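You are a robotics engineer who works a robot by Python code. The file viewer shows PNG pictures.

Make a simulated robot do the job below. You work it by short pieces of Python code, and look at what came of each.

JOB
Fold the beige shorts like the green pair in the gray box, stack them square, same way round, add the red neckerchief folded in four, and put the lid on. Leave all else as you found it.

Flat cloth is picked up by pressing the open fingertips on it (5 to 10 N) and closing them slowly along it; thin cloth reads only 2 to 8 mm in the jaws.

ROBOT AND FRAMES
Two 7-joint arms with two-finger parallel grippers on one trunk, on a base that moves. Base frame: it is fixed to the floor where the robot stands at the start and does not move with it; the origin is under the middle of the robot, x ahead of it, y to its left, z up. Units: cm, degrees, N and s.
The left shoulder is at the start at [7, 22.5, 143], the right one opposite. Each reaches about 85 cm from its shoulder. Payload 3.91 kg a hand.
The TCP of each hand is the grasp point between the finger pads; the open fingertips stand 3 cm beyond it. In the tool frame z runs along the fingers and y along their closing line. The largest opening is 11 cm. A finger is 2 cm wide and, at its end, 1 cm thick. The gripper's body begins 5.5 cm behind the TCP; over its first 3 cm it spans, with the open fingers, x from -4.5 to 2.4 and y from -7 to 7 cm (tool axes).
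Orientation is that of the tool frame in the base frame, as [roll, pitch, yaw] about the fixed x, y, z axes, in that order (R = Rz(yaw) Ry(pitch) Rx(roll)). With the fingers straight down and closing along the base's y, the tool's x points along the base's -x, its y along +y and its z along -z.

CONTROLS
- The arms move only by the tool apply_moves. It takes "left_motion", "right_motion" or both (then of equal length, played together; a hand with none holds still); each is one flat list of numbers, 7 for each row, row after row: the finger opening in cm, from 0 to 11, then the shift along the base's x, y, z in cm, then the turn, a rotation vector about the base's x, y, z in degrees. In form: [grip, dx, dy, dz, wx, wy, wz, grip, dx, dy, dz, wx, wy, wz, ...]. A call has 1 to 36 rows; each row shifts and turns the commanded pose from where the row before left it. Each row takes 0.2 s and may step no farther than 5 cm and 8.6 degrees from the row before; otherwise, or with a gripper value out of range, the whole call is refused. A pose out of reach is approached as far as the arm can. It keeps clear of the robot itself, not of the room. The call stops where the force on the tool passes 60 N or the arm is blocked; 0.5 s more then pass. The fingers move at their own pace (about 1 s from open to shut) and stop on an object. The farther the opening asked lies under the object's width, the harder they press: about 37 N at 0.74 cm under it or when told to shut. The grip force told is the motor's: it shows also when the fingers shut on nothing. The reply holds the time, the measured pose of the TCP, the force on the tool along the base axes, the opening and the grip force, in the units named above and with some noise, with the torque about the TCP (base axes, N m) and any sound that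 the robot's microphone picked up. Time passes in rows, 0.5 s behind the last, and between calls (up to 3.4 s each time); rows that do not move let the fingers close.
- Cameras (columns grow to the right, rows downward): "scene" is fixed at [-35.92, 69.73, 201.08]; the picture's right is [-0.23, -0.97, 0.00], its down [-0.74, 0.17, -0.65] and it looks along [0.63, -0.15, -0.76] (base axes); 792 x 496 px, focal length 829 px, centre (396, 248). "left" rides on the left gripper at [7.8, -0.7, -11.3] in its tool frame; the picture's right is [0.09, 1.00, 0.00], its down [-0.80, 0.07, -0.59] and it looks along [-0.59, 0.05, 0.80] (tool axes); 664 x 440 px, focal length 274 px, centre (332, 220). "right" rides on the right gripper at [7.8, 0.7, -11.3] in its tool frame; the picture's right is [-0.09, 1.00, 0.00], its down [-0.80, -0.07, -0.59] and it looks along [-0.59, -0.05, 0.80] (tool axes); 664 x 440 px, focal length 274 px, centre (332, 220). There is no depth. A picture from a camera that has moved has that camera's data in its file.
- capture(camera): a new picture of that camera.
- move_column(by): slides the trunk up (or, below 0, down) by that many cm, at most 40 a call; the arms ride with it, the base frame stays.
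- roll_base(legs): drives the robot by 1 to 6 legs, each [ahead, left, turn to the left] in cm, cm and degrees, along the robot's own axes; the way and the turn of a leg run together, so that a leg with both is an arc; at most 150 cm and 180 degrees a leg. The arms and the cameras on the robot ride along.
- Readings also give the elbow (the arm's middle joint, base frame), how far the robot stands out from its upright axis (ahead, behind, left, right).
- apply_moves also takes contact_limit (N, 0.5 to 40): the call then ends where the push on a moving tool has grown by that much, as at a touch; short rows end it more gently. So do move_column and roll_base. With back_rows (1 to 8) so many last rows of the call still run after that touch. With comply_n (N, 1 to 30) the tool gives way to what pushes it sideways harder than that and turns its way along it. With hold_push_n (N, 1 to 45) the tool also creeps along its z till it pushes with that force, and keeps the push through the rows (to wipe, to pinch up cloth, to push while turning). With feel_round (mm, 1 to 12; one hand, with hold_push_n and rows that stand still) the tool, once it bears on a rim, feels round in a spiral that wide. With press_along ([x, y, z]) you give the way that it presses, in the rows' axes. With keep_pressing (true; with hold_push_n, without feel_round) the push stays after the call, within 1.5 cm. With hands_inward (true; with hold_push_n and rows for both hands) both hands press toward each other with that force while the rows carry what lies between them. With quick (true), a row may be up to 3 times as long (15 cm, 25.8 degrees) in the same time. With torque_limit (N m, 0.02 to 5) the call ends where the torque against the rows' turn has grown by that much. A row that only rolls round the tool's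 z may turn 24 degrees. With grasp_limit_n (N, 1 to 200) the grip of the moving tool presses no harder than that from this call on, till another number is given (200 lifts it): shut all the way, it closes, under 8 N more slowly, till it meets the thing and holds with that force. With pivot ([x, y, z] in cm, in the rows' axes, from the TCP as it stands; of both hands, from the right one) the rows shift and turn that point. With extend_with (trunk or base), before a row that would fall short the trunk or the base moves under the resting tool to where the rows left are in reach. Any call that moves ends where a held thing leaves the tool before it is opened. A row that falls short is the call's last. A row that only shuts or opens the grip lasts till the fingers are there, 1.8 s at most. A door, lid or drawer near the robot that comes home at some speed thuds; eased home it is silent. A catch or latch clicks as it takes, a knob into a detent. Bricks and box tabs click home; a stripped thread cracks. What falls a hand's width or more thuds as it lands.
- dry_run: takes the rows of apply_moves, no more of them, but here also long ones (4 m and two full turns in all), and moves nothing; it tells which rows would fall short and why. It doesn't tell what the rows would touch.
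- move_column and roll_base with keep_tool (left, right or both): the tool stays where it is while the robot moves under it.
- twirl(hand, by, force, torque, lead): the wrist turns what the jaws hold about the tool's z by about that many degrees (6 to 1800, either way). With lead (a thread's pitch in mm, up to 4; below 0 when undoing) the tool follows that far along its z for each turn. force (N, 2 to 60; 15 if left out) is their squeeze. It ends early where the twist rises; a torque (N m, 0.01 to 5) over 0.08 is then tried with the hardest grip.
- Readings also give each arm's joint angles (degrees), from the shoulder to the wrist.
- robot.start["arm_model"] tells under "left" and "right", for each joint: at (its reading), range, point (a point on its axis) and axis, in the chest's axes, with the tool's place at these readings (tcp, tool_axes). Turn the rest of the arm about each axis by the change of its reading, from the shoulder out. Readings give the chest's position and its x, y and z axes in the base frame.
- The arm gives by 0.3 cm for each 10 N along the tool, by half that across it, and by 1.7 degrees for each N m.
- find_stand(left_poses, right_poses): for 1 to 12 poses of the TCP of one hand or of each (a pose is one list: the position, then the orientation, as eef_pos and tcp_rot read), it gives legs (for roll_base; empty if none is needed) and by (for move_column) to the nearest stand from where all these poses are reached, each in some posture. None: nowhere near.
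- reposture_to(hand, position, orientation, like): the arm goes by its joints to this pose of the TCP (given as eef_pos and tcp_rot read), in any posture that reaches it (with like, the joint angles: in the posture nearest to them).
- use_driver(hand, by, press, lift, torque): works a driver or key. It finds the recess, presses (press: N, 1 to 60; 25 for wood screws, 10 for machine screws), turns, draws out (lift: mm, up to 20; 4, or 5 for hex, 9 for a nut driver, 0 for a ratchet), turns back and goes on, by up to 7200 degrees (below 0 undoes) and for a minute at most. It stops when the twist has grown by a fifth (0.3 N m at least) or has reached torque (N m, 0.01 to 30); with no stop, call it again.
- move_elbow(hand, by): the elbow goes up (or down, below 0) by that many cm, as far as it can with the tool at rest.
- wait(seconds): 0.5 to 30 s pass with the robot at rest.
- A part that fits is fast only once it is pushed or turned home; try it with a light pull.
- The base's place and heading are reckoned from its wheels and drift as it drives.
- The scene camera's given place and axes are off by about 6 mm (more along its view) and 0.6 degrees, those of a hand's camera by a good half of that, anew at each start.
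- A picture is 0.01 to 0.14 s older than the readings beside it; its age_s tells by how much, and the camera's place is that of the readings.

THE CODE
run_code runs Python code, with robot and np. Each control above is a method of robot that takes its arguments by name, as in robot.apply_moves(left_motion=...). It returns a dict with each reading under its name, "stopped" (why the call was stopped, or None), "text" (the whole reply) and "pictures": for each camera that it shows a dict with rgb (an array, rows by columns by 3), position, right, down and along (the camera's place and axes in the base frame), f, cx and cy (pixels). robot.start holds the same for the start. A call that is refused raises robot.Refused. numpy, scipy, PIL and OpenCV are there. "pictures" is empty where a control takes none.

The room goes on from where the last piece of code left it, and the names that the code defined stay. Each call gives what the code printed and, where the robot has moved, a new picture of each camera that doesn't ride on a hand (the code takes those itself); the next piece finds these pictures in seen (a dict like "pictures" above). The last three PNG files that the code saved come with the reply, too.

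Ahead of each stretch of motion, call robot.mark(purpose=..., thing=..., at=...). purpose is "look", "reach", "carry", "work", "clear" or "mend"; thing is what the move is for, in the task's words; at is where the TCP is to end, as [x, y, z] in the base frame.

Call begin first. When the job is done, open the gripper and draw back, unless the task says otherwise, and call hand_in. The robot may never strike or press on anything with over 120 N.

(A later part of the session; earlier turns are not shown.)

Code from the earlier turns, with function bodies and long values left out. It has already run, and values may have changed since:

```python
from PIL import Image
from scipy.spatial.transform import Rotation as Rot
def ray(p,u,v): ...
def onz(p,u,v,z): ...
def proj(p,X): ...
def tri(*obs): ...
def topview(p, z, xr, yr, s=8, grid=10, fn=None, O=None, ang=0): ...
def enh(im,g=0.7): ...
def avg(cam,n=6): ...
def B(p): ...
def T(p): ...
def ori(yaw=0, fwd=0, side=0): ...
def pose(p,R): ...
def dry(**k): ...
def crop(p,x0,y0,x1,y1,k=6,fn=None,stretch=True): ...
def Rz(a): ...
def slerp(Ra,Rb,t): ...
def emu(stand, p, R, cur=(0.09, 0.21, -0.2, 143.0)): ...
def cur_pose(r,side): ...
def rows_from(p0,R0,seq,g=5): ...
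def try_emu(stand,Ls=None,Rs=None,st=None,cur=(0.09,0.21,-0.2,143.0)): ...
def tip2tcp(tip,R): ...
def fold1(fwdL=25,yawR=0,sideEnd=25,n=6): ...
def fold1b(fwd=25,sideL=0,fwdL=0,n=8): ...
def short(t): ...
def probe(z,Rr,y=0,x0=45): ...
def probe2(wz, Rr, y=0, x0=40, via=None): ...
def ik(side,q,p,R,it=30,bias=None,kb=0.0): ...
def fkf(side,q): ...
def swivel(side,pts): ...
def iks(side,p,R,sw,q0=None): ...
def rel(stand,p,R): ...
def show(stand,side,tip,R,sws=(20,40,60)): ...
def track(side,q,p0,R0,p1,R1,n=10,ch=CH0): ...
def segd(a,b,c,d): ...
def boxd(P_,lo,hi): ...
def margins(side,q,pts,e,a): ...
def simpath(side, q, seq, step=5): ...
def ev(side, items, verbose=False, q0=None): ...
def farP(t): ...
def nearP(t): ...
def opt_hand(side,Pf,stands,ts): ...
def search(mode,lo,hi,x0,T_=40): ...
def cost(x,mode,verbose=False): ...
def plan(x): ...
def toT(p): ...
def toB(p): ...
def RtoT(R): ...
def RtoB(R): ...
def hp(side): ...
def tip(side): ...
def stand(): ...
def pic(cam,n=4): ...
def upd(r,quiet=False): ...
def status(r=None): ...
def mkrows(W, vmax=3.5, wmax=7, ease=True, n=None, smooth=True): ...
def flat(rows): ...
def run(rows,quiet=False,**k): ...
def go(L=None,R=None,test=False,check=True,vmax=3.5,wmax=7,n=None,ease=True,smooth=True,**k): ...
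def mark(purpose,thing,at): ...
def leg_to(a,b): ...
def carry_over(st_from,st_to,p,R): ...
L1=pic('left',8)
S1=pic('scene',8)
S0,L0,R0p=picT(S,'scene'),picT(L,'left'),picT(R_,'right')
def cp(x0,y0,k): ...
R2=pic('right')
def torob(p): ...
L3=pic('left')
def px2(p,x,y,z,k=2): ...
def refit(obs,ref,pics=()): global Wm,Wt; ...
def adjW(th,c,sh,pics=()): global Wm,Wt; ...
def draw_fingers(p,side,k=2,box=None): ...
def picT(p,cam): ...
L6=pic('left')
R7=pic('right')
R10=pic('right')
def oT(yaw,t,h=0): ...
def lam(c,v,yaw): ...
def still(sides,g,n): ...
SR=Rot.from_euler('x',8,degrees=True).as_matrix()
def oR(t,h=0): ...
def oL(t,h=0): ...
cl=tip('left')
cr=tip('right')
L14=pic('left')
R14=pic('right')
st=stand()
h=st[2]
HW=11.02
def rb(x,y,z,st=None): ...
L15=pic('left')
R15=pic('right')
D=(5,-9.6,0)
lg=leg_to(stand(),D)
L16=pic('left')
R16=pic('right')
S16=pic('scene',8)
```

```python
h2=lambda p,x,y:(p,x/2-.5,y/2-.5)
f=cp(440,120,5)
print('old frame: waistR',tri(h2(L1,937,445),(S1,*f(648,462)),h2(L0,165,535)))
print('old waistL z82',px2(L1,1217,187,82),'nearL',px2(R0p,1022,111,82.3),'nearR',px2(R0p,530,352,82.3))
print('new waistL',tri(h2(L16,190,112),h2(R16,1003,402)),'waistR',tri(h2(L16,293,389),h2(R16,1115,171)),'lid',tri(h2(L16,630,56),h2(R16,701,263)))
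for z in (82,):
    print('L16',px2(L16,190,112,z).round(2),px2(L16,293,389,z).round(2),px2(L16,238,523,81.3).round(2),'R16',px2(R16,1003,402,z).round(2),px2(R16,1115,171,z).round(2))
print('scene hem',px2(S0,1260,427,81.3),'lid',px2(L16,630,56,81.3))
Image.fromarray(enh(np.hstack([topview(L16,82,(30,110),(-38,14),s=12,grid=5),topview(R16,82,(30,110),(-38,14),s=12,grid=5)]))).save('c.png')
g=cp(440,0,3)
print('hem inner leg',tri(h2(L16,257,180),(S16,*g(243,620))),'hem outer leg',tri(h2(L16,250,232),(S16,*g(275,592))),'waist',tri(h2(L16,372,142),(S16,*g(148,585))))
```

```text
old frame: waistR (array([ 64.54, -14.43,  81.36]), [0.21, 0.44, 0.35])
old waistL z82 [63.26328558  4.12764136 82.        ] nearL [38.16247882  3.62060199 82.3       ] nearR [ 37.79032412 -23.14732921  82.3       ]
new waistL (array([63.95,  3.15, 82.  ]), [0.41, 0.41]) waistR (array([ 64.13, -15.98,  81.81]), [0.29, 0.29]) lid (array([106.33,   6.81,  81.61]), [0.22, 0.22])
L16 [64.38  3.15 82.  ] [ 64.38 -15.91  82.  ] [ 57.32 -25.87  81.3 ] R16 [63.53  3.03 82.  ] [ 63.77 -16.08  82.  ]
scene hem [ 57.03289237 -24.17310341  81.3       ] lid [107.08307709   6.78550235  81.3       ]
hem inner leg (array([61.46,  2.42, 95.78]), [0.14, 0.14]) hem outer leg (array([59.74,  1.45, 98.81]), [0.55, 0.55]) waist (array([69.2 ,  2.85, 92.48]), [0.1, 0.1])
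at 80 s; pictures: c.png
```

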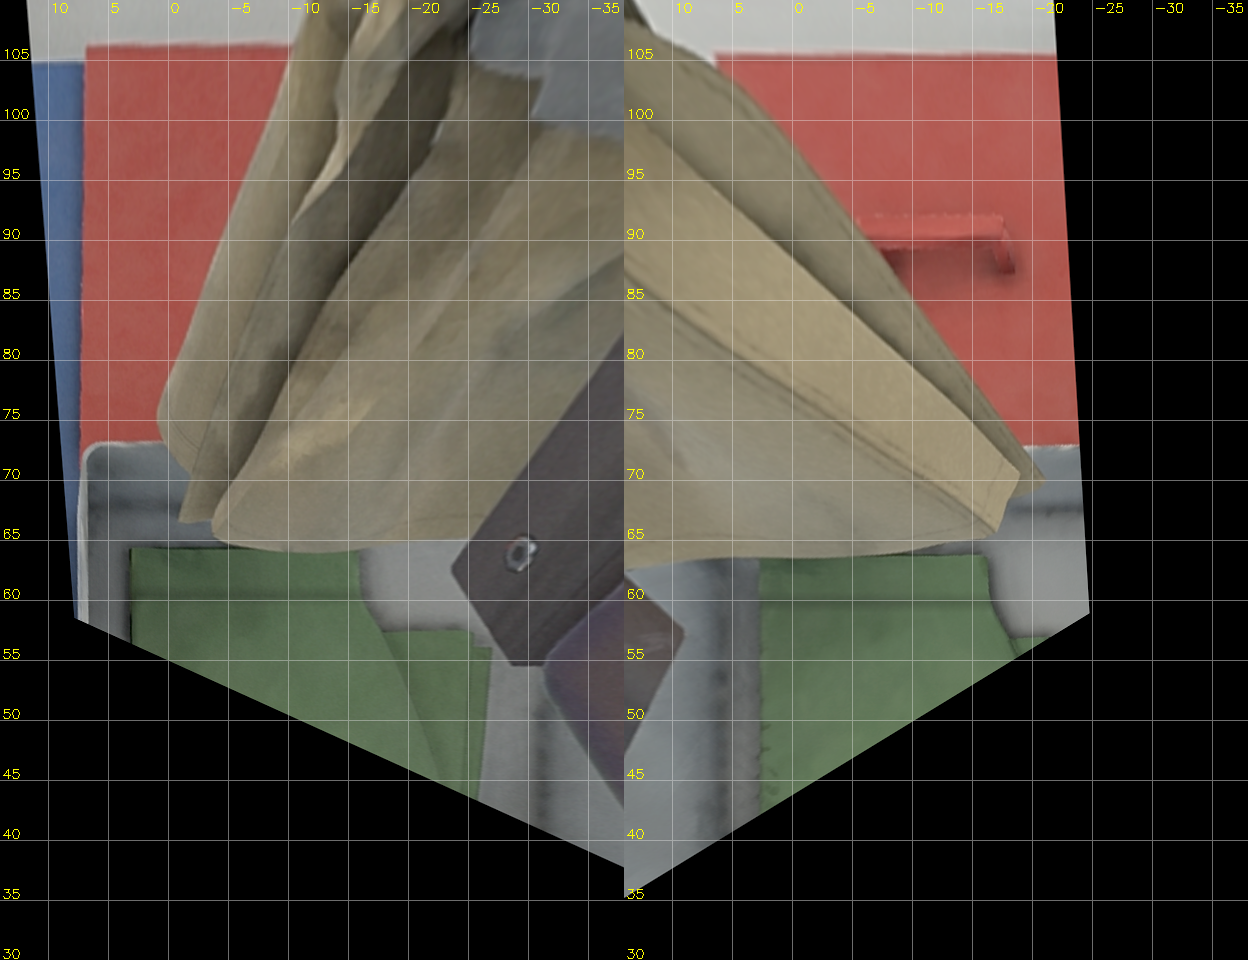

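```python
adjW(0,(60,0),(-0.1,1.2),[L16,R16])
VL,VR=1.4,-20.7
def both(pts):
    return [((u,VL,z),oL(t),0) for u,z,t in pts],[((u,VR,z+0.15),oR(t,2),0) for u,z,t in pts]
go(*both([(66.5,114,52),(66,108,46),(63,103.5,41),(57.5,99,34),(48,91,20),(39.7,84.3,6),(39.7,94,6)]),test=True,vmax=2.5)
mark('carry','beige shorts',(55.8,VL,101.5))
go(*both([(66.5,114,52),(66,108,46),(63,103.5,41),(56,98,32)]),vmax=2.2)
L17=pic('left');R17=pic('right');S17=pic('scene',8)
crop(L17,0,0,664,440,2,'a.png',False); crop(R17,0,0,664,440,2,'b.png',False); crop(S17,440,60,792,400,3,'c.png')
```

```text
DRY 25 rows: every row is in reach
t 83.8 stopped: None stand [  4.4  -8.2   0.  143. ]
  left tip [55.97  1.41 98.05] F [ 1.3 -0.3 -0.1] gap 0.6 gf 22.3 q [24, 34, -52, 104, -36, -68, 2]
  right tip [ 55.99 -20.62  98.18] F [ 0.9  2.2 -0.6] gap 0.46 gf 37.5 q [41, 48, -70, 106, -37, -46, 17]
   ["left joints allow a turn about the tool's z of: [260.0, -210.0]", "right joints allow a turn about the tool's z of: [270.0, -230.0]"]
at 84 s; pictures: scene, a.png, b.png, c.png
```

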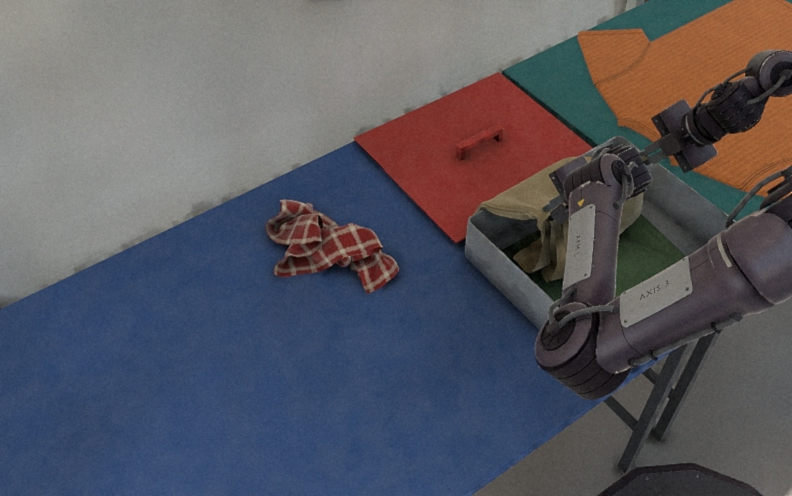

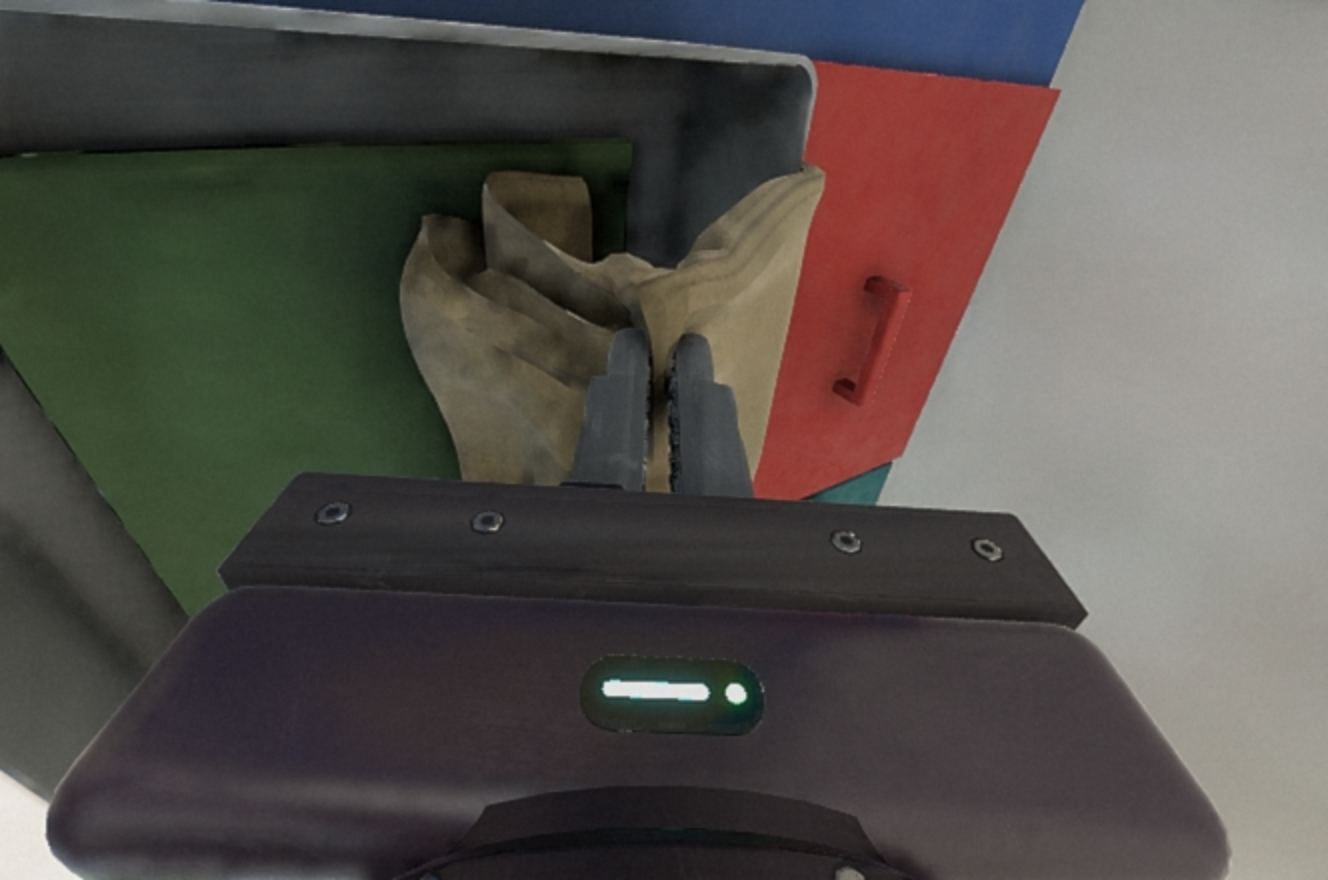

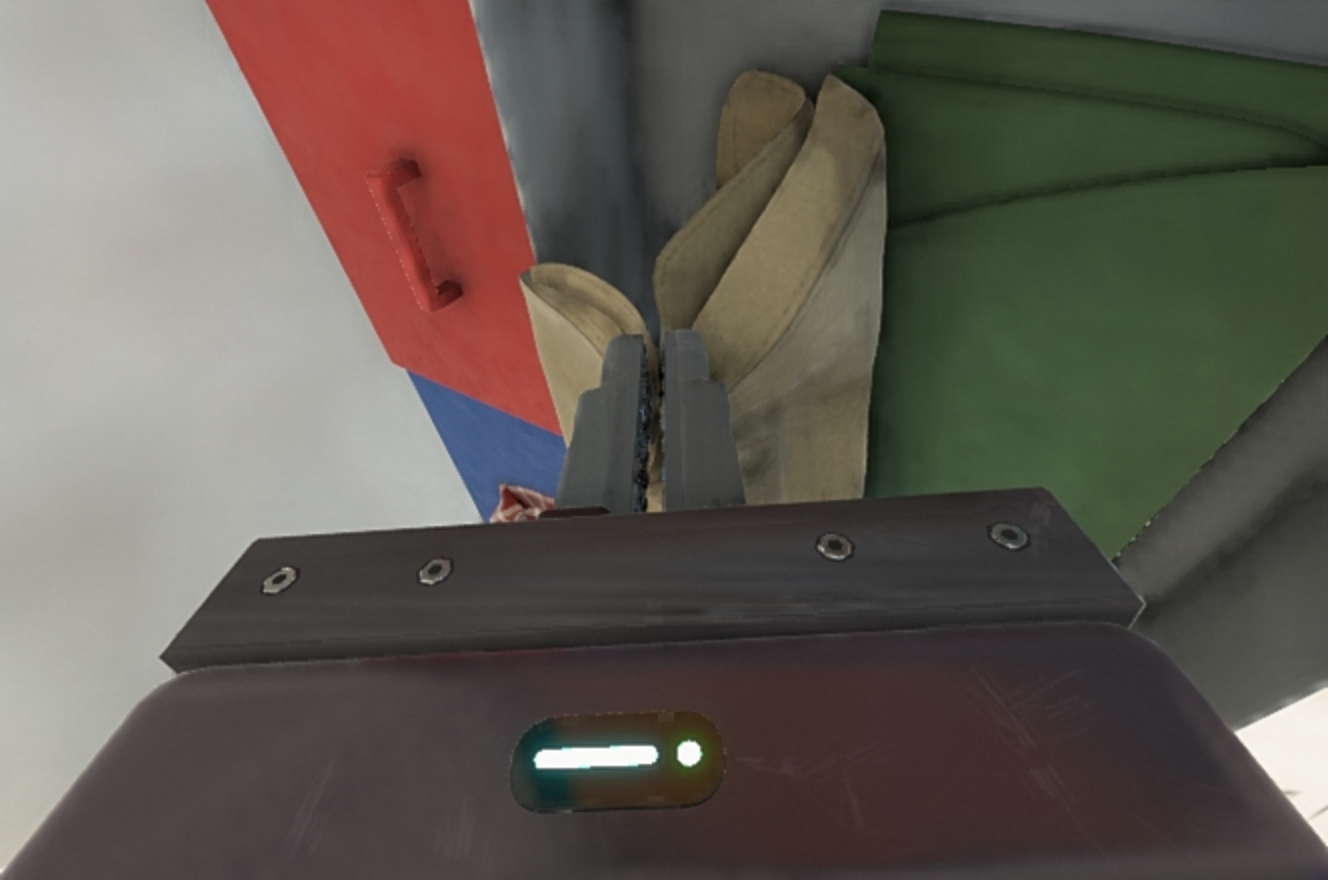

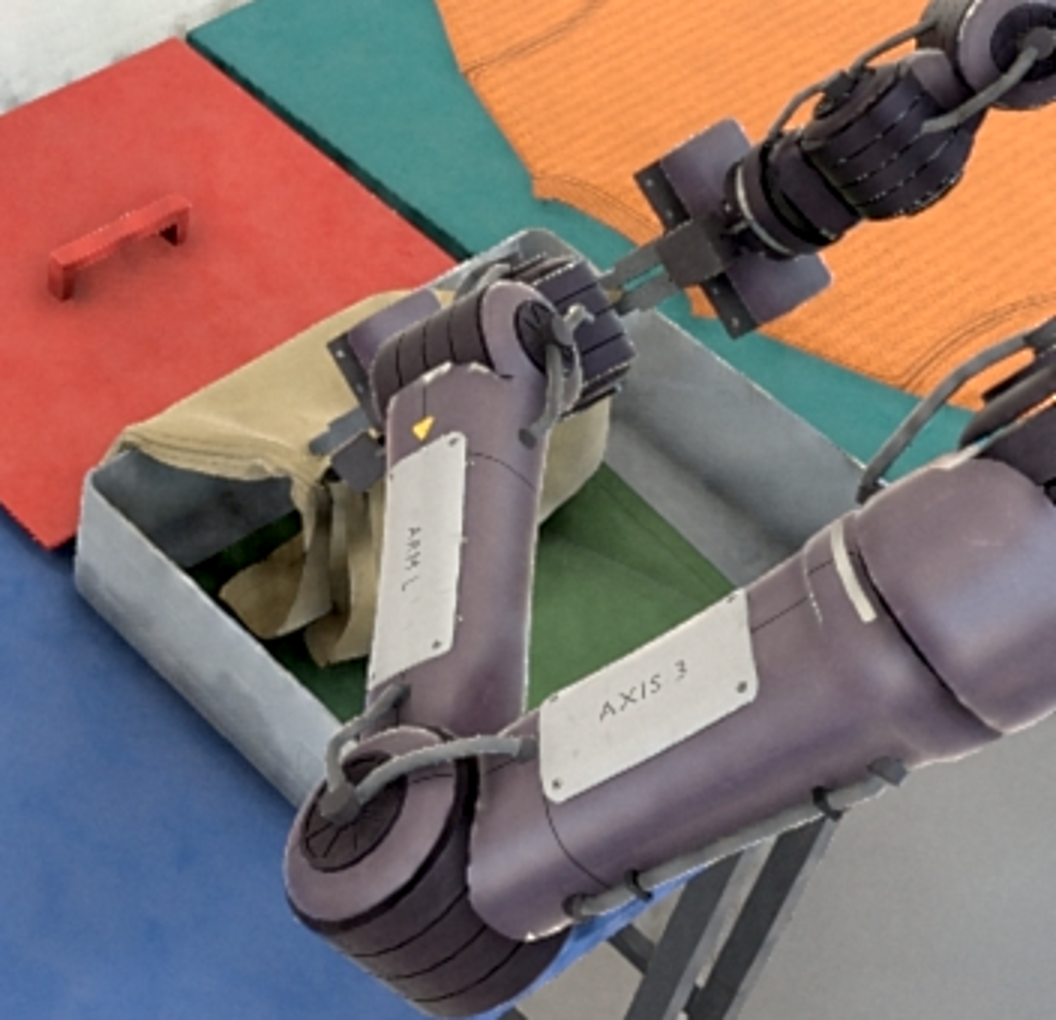

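```python
Image.fromarray(enh(np.hstack([topview(L17,82,(30,78),(-34,12),s=15,grid=5),topview(R17,82,(30,78),(-34,12),s=15,grid=5)]))).save('c.png')
print(px2(L17,585,178,82.3),px2(L17,631,140,82),px2(R17,750,70,81.5),px2(R17,880,10,81),px2(R17,836,68,81.3))
```

```text
[61.12959728  2.98198999 82.3       ] [63.89454038  4.66479801 82.        ] [ 61.00421556 -24.28125974  81.5       ] [ 55.74120464 -26.47713118  81.        ] [ 57.0904477  -24.51932394  81.3       ]
at 84 s; pictures: c.png
```

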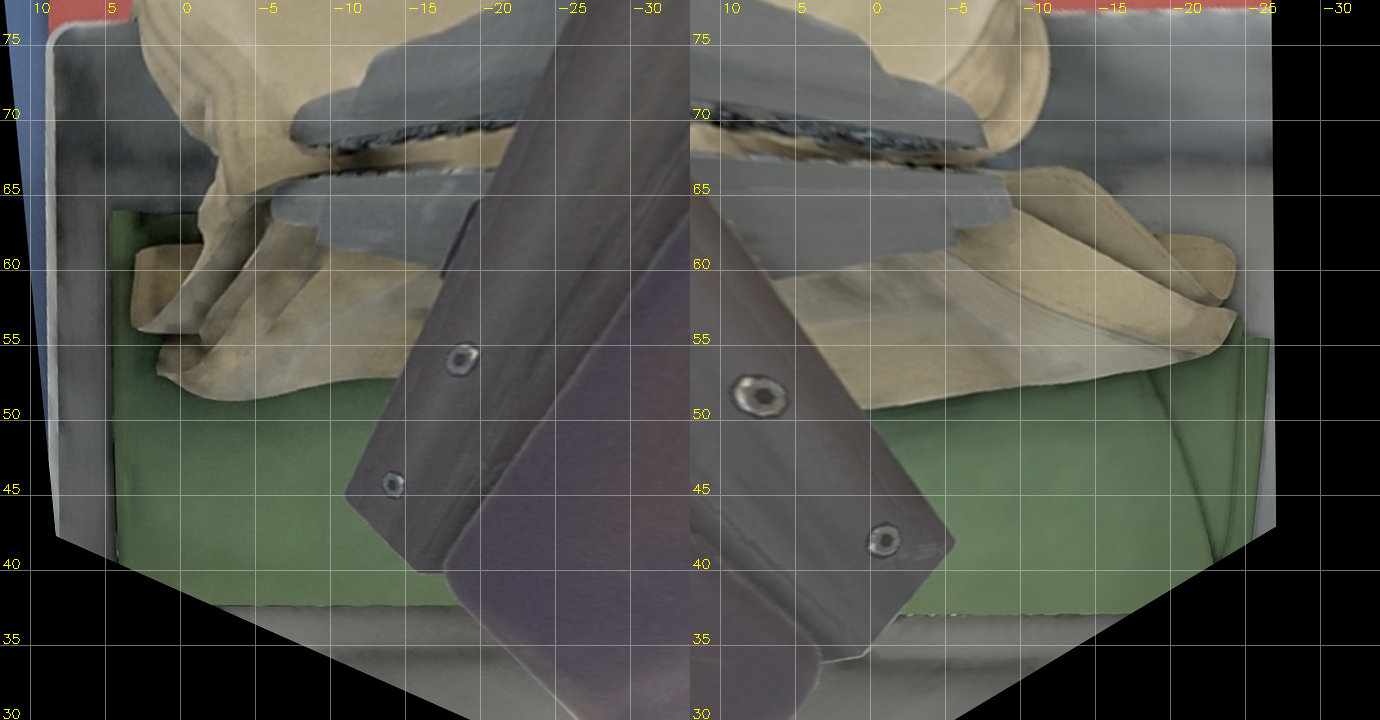

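```python
VL,VR=1.25,-20.8
mark('carry','beige shorts',(39.4,VL,87.3))
go(*both([(47.5,91,19),(39.6,84.5,6)]),vmax=2.0)
L18=pic('left');R18=pic('right');S18=pic('scene',8)
crop(L18,0,0,664,440,2,'a.png',False); crop(R18,0,0,664,440,2,'b.png',False); crop(S18,440,100,792,400,3,'c.png')
```

```text
t 87.2 stopped: None stand [  4.4  -8.2   0.  143. ]
  left tip [39.68  1.31 84.57] F [0.6 0.7 2.2] gap 0.53 gf 37.4 q [6, 26, -43, 94, -55, -67, 9]
  right tip [ 39.59 -20.79  84.64] F [0.2 0.9 0.1] gap 0.43 gf 36.7 q [30, 43, -75, 98, -49, -40, 26]
   ["left joints allow a turn about the tool's z of: [250.0, -240.0]", "right joints allow a turn about the tool's z of: [270.0, -240.0]"]
at 87 s; pictures: scene, a.png, b.png, c.png
```

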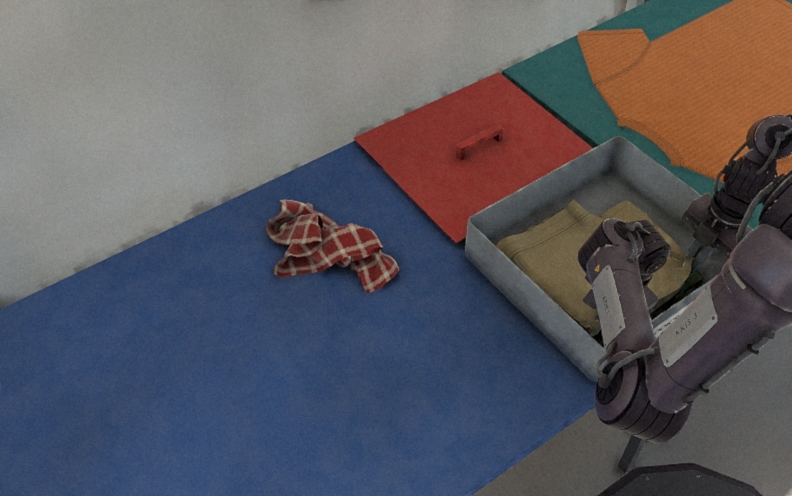

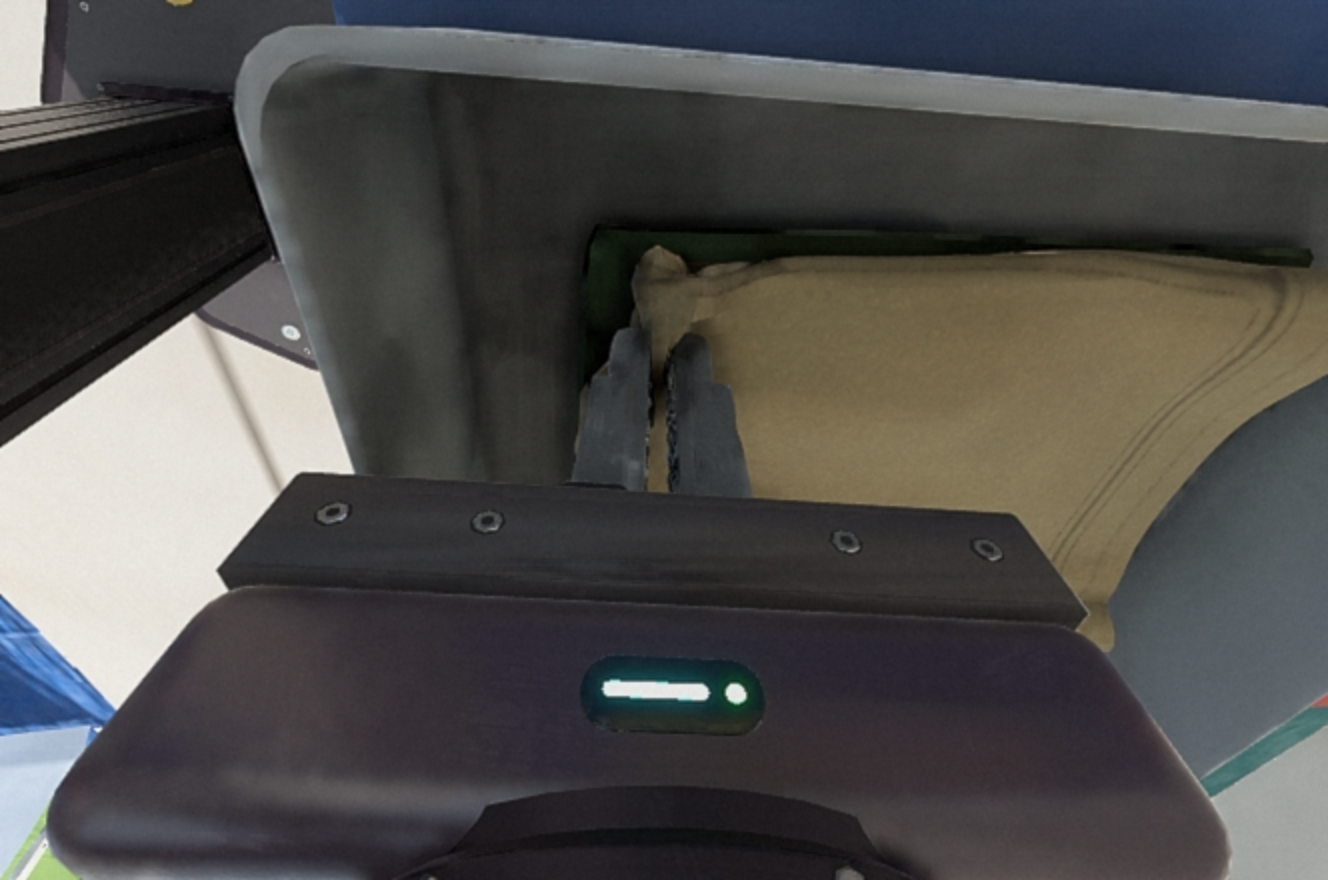

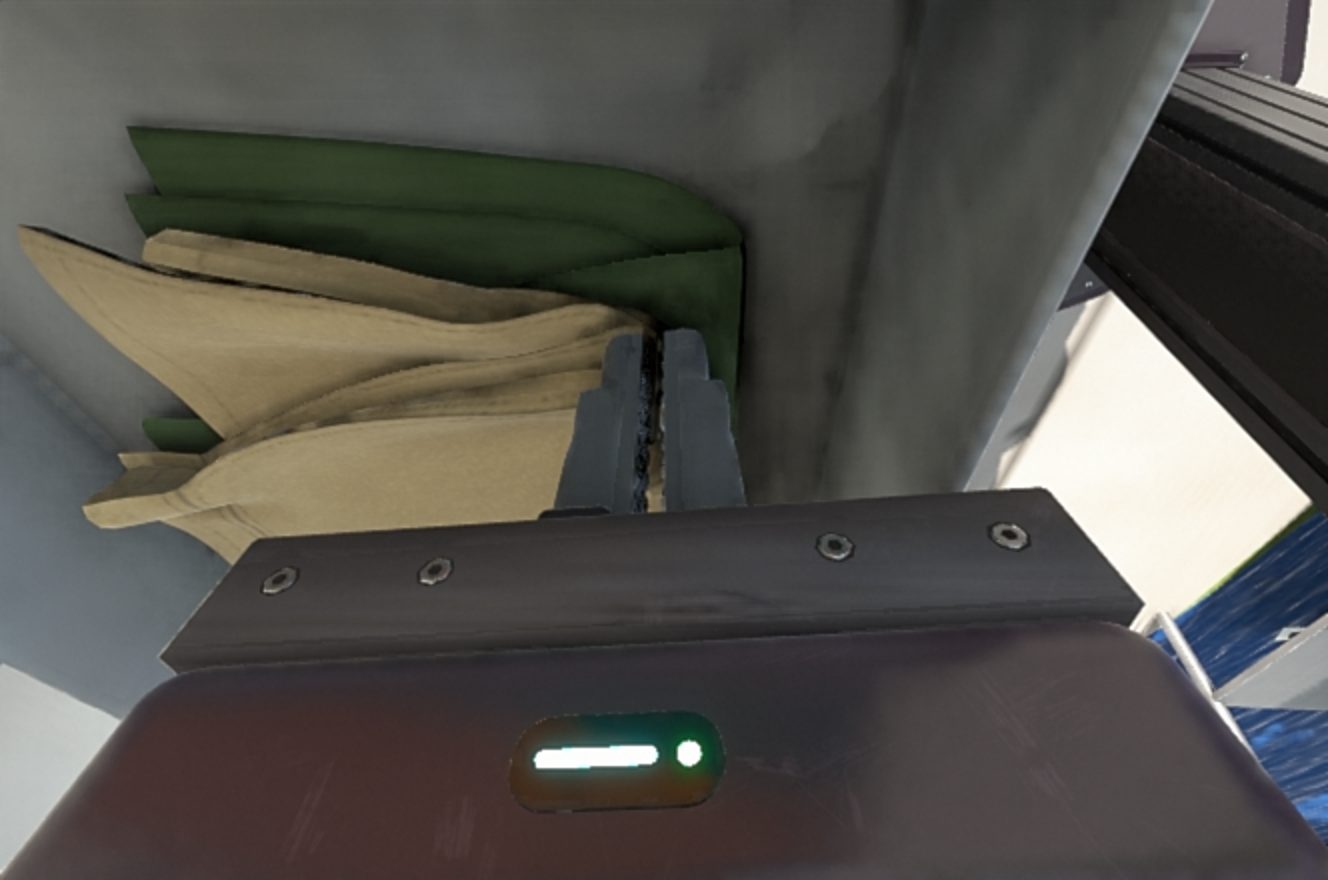

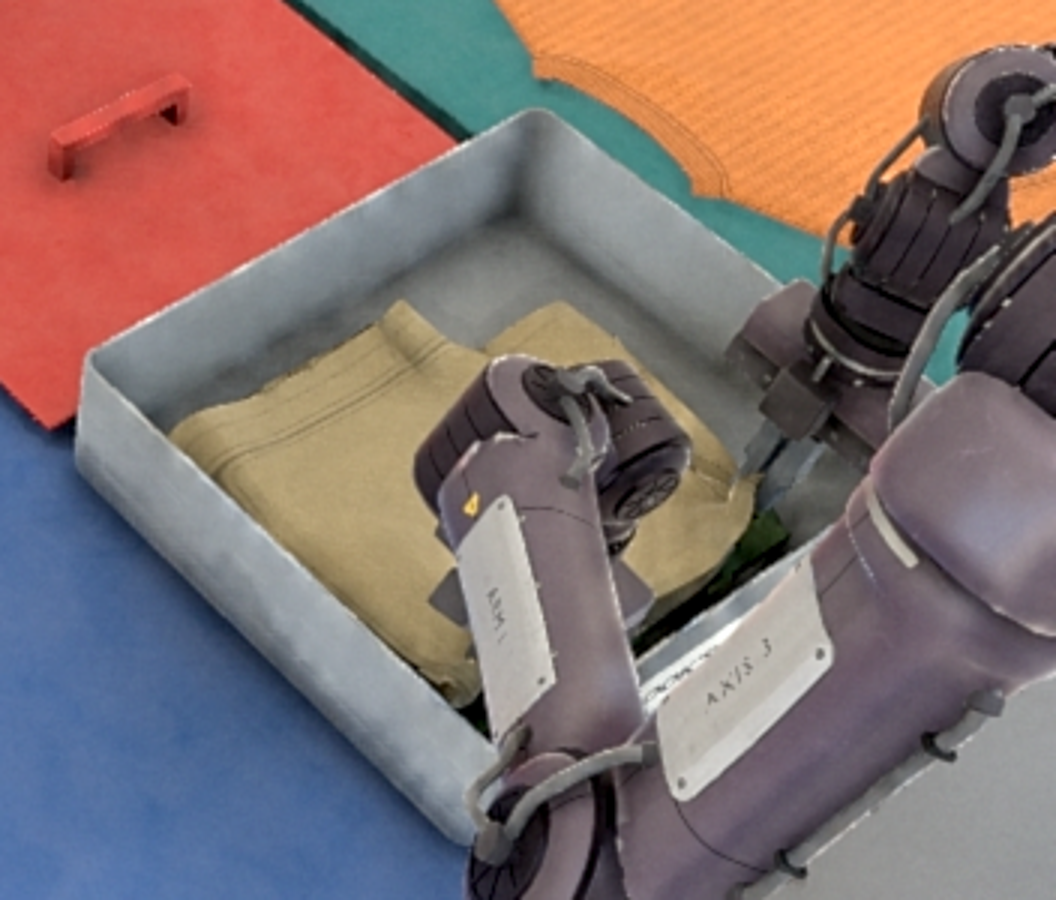

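```python
Image.fromarray(enh(np.hstack([topview(L18,83.5,(30,72),(-32,10),s=14,grid=5),topview(R18,82.5,(30,72),(-32,10),s=14,grid=5),topview(S18,83,(30,72),(-32,10),s=14,grid=5)]))).save('c.png')
g=cp(440,100,3)
print('waist R',tri(h2(R18,85,510),(S18,*g(402,300))),'hem',tri(h2(R18,20,228),(S18,*g(560,300))))
```

```text
waist R (array([ 63.25, -13.92,  86.12]), [0.01, 0.01]) hem (array([ 58.8 , -24.42,  83.47]), [0.02, 0.02])
at 87 s; pictures: c.png
```

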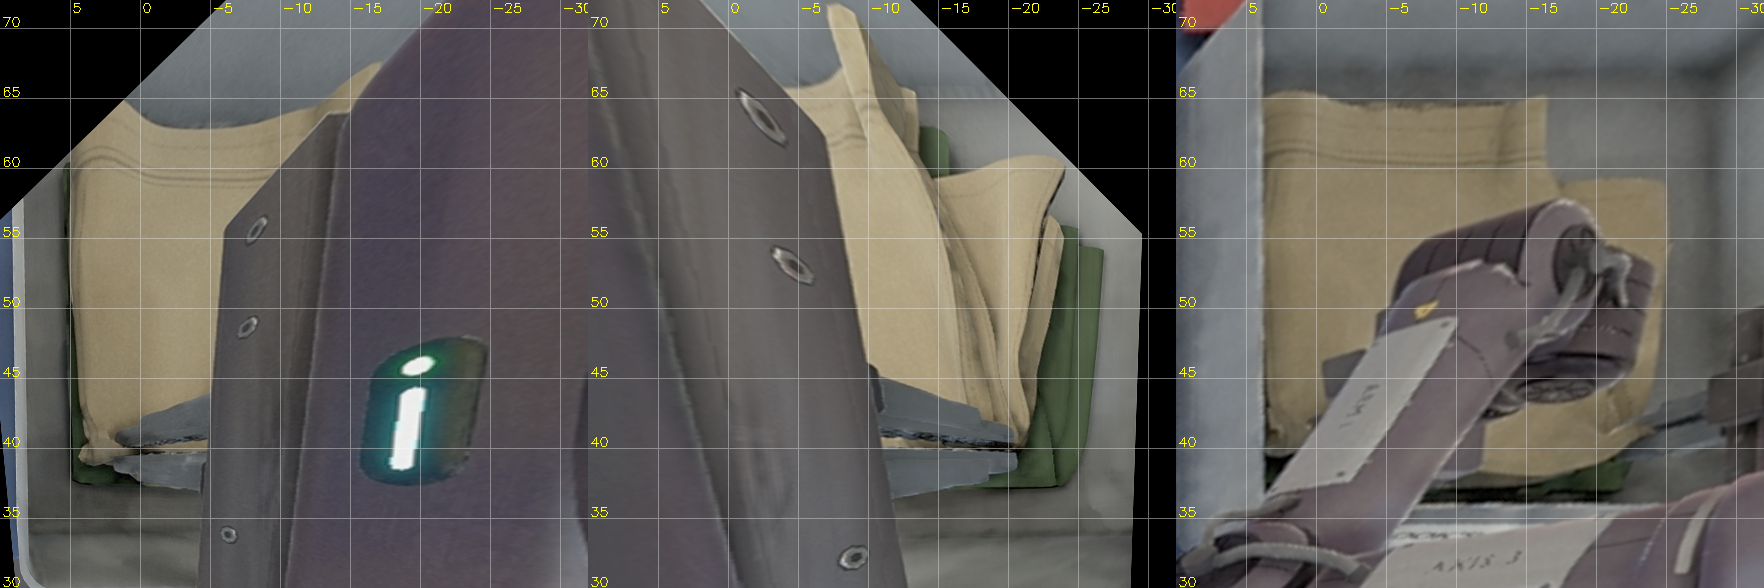

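```python
VL,VR=0.7,-21.4
mark('carry','beige shorts',(38.8,VL,87))
Lw,Rw=both([(39.0,84.0,5)])
rows=mkrows({'left':Lw,'right':Rw},vmax=0.6)
for s in rows: rows[s].append([3,0,0,0,0,0,0])
run(rows,True)
mark('clear','beige shorts',(43,VL,101))
go([((39.0,VL,88.5),oL(5),3),((44,VL,98),oL(8),3)],[((39.0,VR,88.5),oR(5,2),3),((44,VR,98),oR(8,2),3)],vmax=2.5)
L19=pic('left');R19=pic('right');S19=pic('scene',8)
crop(L19,0,0,664,440,2,'a.png',False); crop(R19,0,0,664,440,2,'b.png',False)
Image.fromarray(enh(np.hstack([topview(L19,83.5,(30,72),(-32,10),s=14,grid=5),topview(R19,83,(30,72),(-32,10),s=14,grid=5),topview(S19,83.5,(30,72),(-32,10),s=14,grid=5)]))).save('c.png')
```

```text
t 96.5 stopped: None stand [  4.4  -8.2   0.  143. ]
  left tip [44.03  0.63 97.96] F [-0.3 -0.3 -0.3] gap 3.02 gf 0.0 q [-9, 2, -18, 114, -27, -98, -44]
  right tip [ 44.01 -21.41  98.05] F [-0.7  2.1 -0.1] gap 3.05 gf 0.0 q [43, 47, -67, 112, -75, -34, 48]
   ["left joints allow a turn about the tool's z of: [90.0, -30.0]", "right joints allow a turn about the tool's z of: [130.0, -230.0]"]
at 96 s; pictures: scene, a.png, b.png, c.png
```

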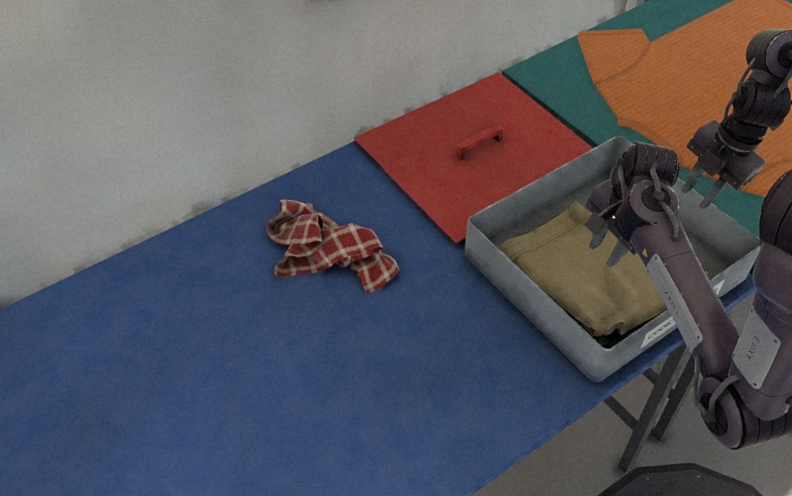

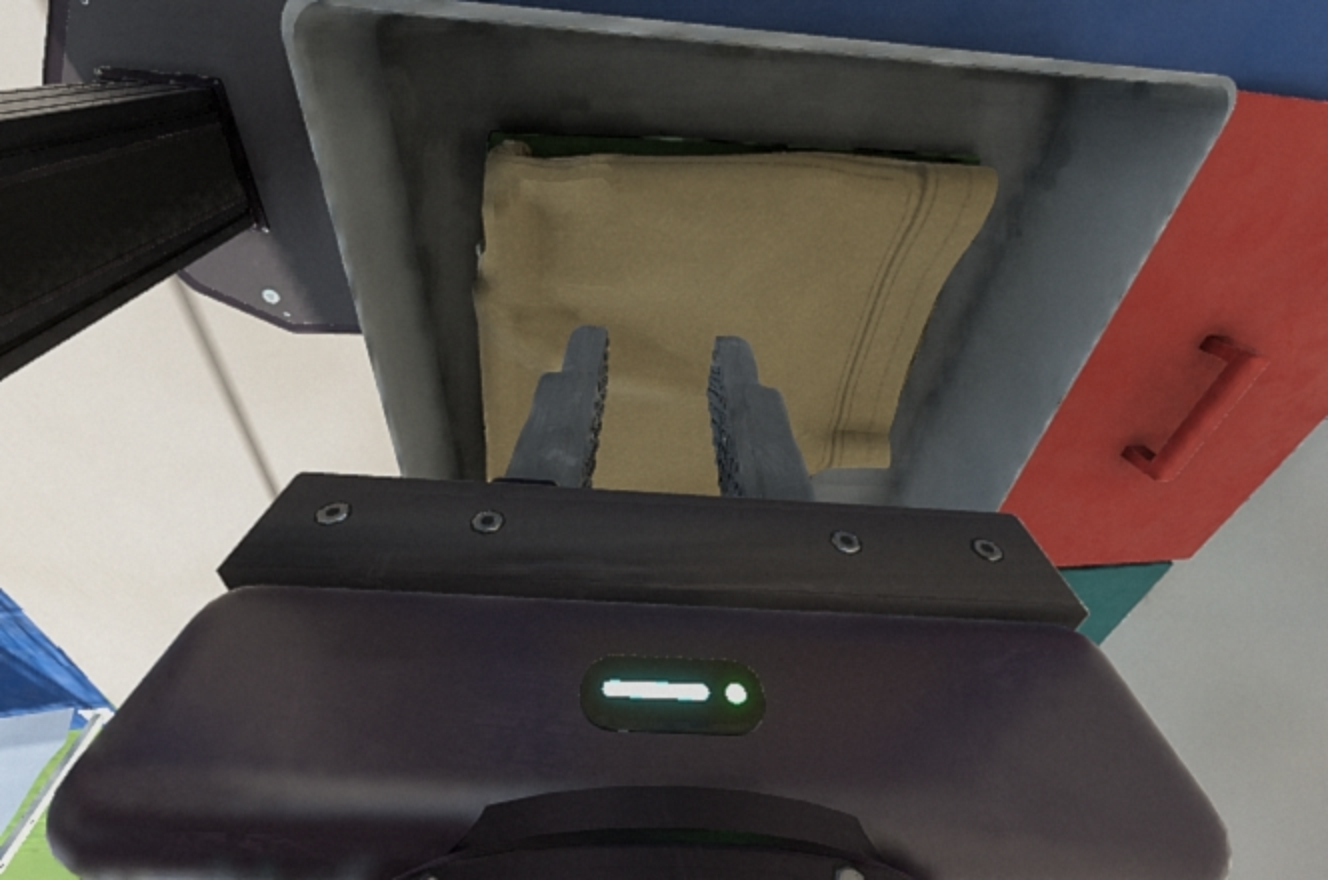

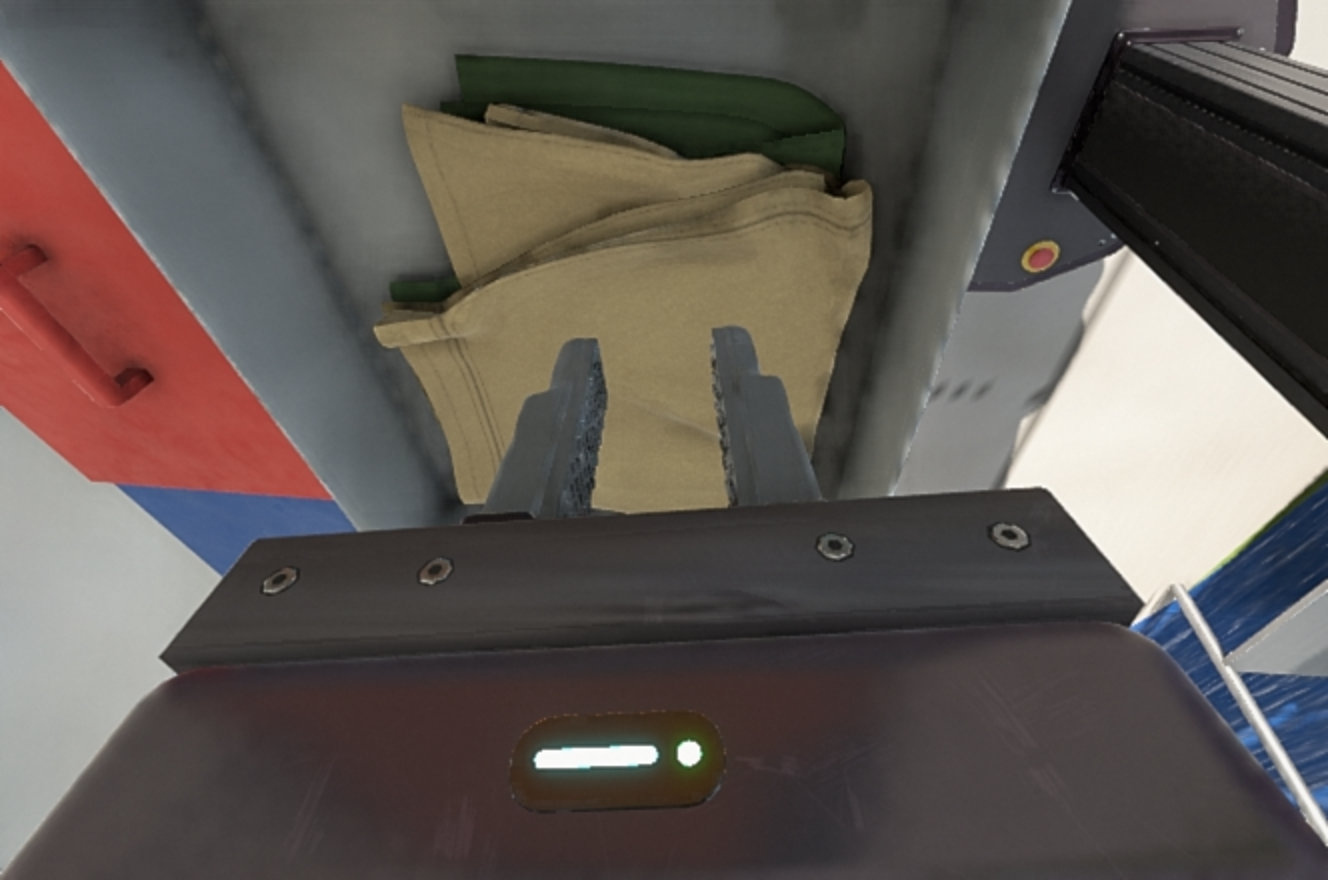

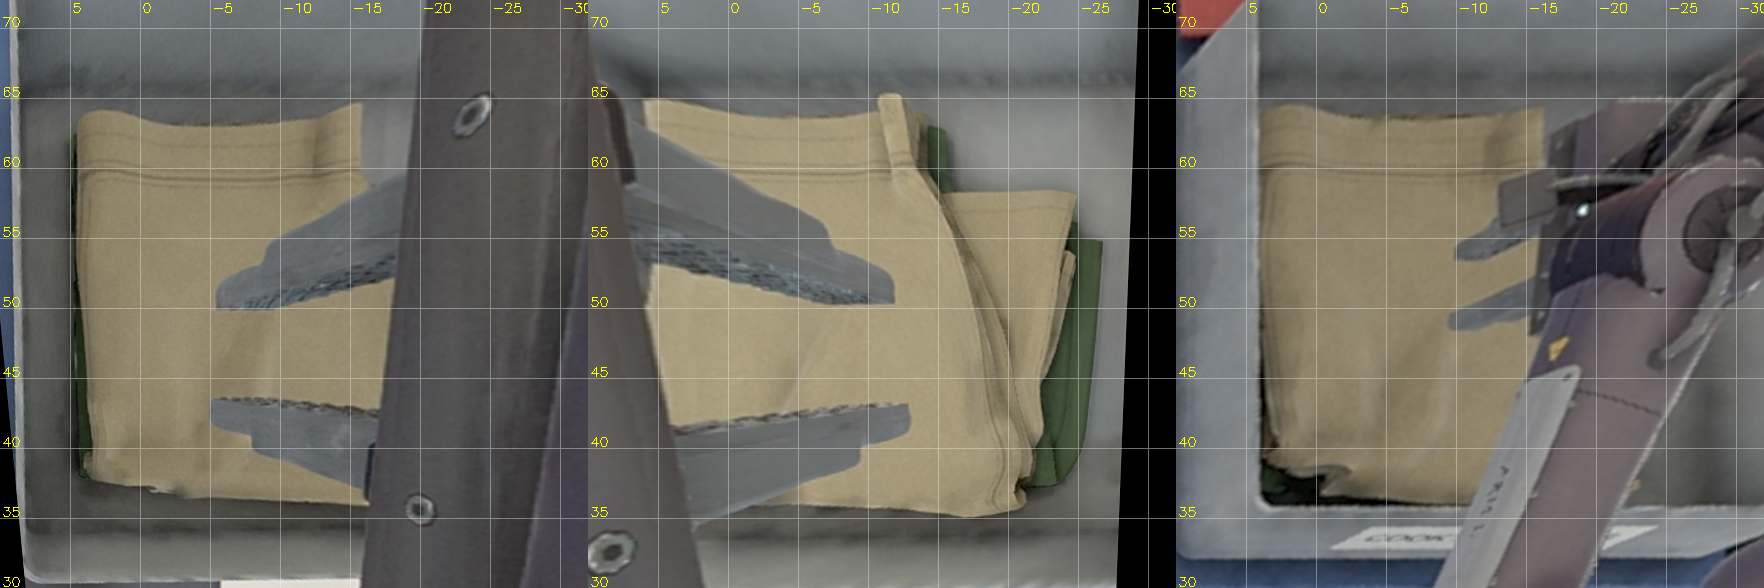

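```python
crop(R2,400,0,664,145,5,'a.png')
a=crop(R7,0,45,135,235,5); b=crop(R10,0,200,120,430,4); c=crop(L6,0,215,130,325,4); d=crop(L3,0,280,40,345,6)
W_=Image.new('RGB',(1700,950)); W_.paste(a,(0,0)); W_.paste(b,(680,0)); W_.paste(c,(1170,0)); W_.paste(d,(1170,450)); W_.save('b.png')
S20=pic('scene',24)
im=topview(S20,82.5,(66,104),(14,44),s=30,grid=5); Image.fromarray(enh(im)).save('c.png')
```

```text
at 96 s; pictures: a.png, b.png, c.png
```

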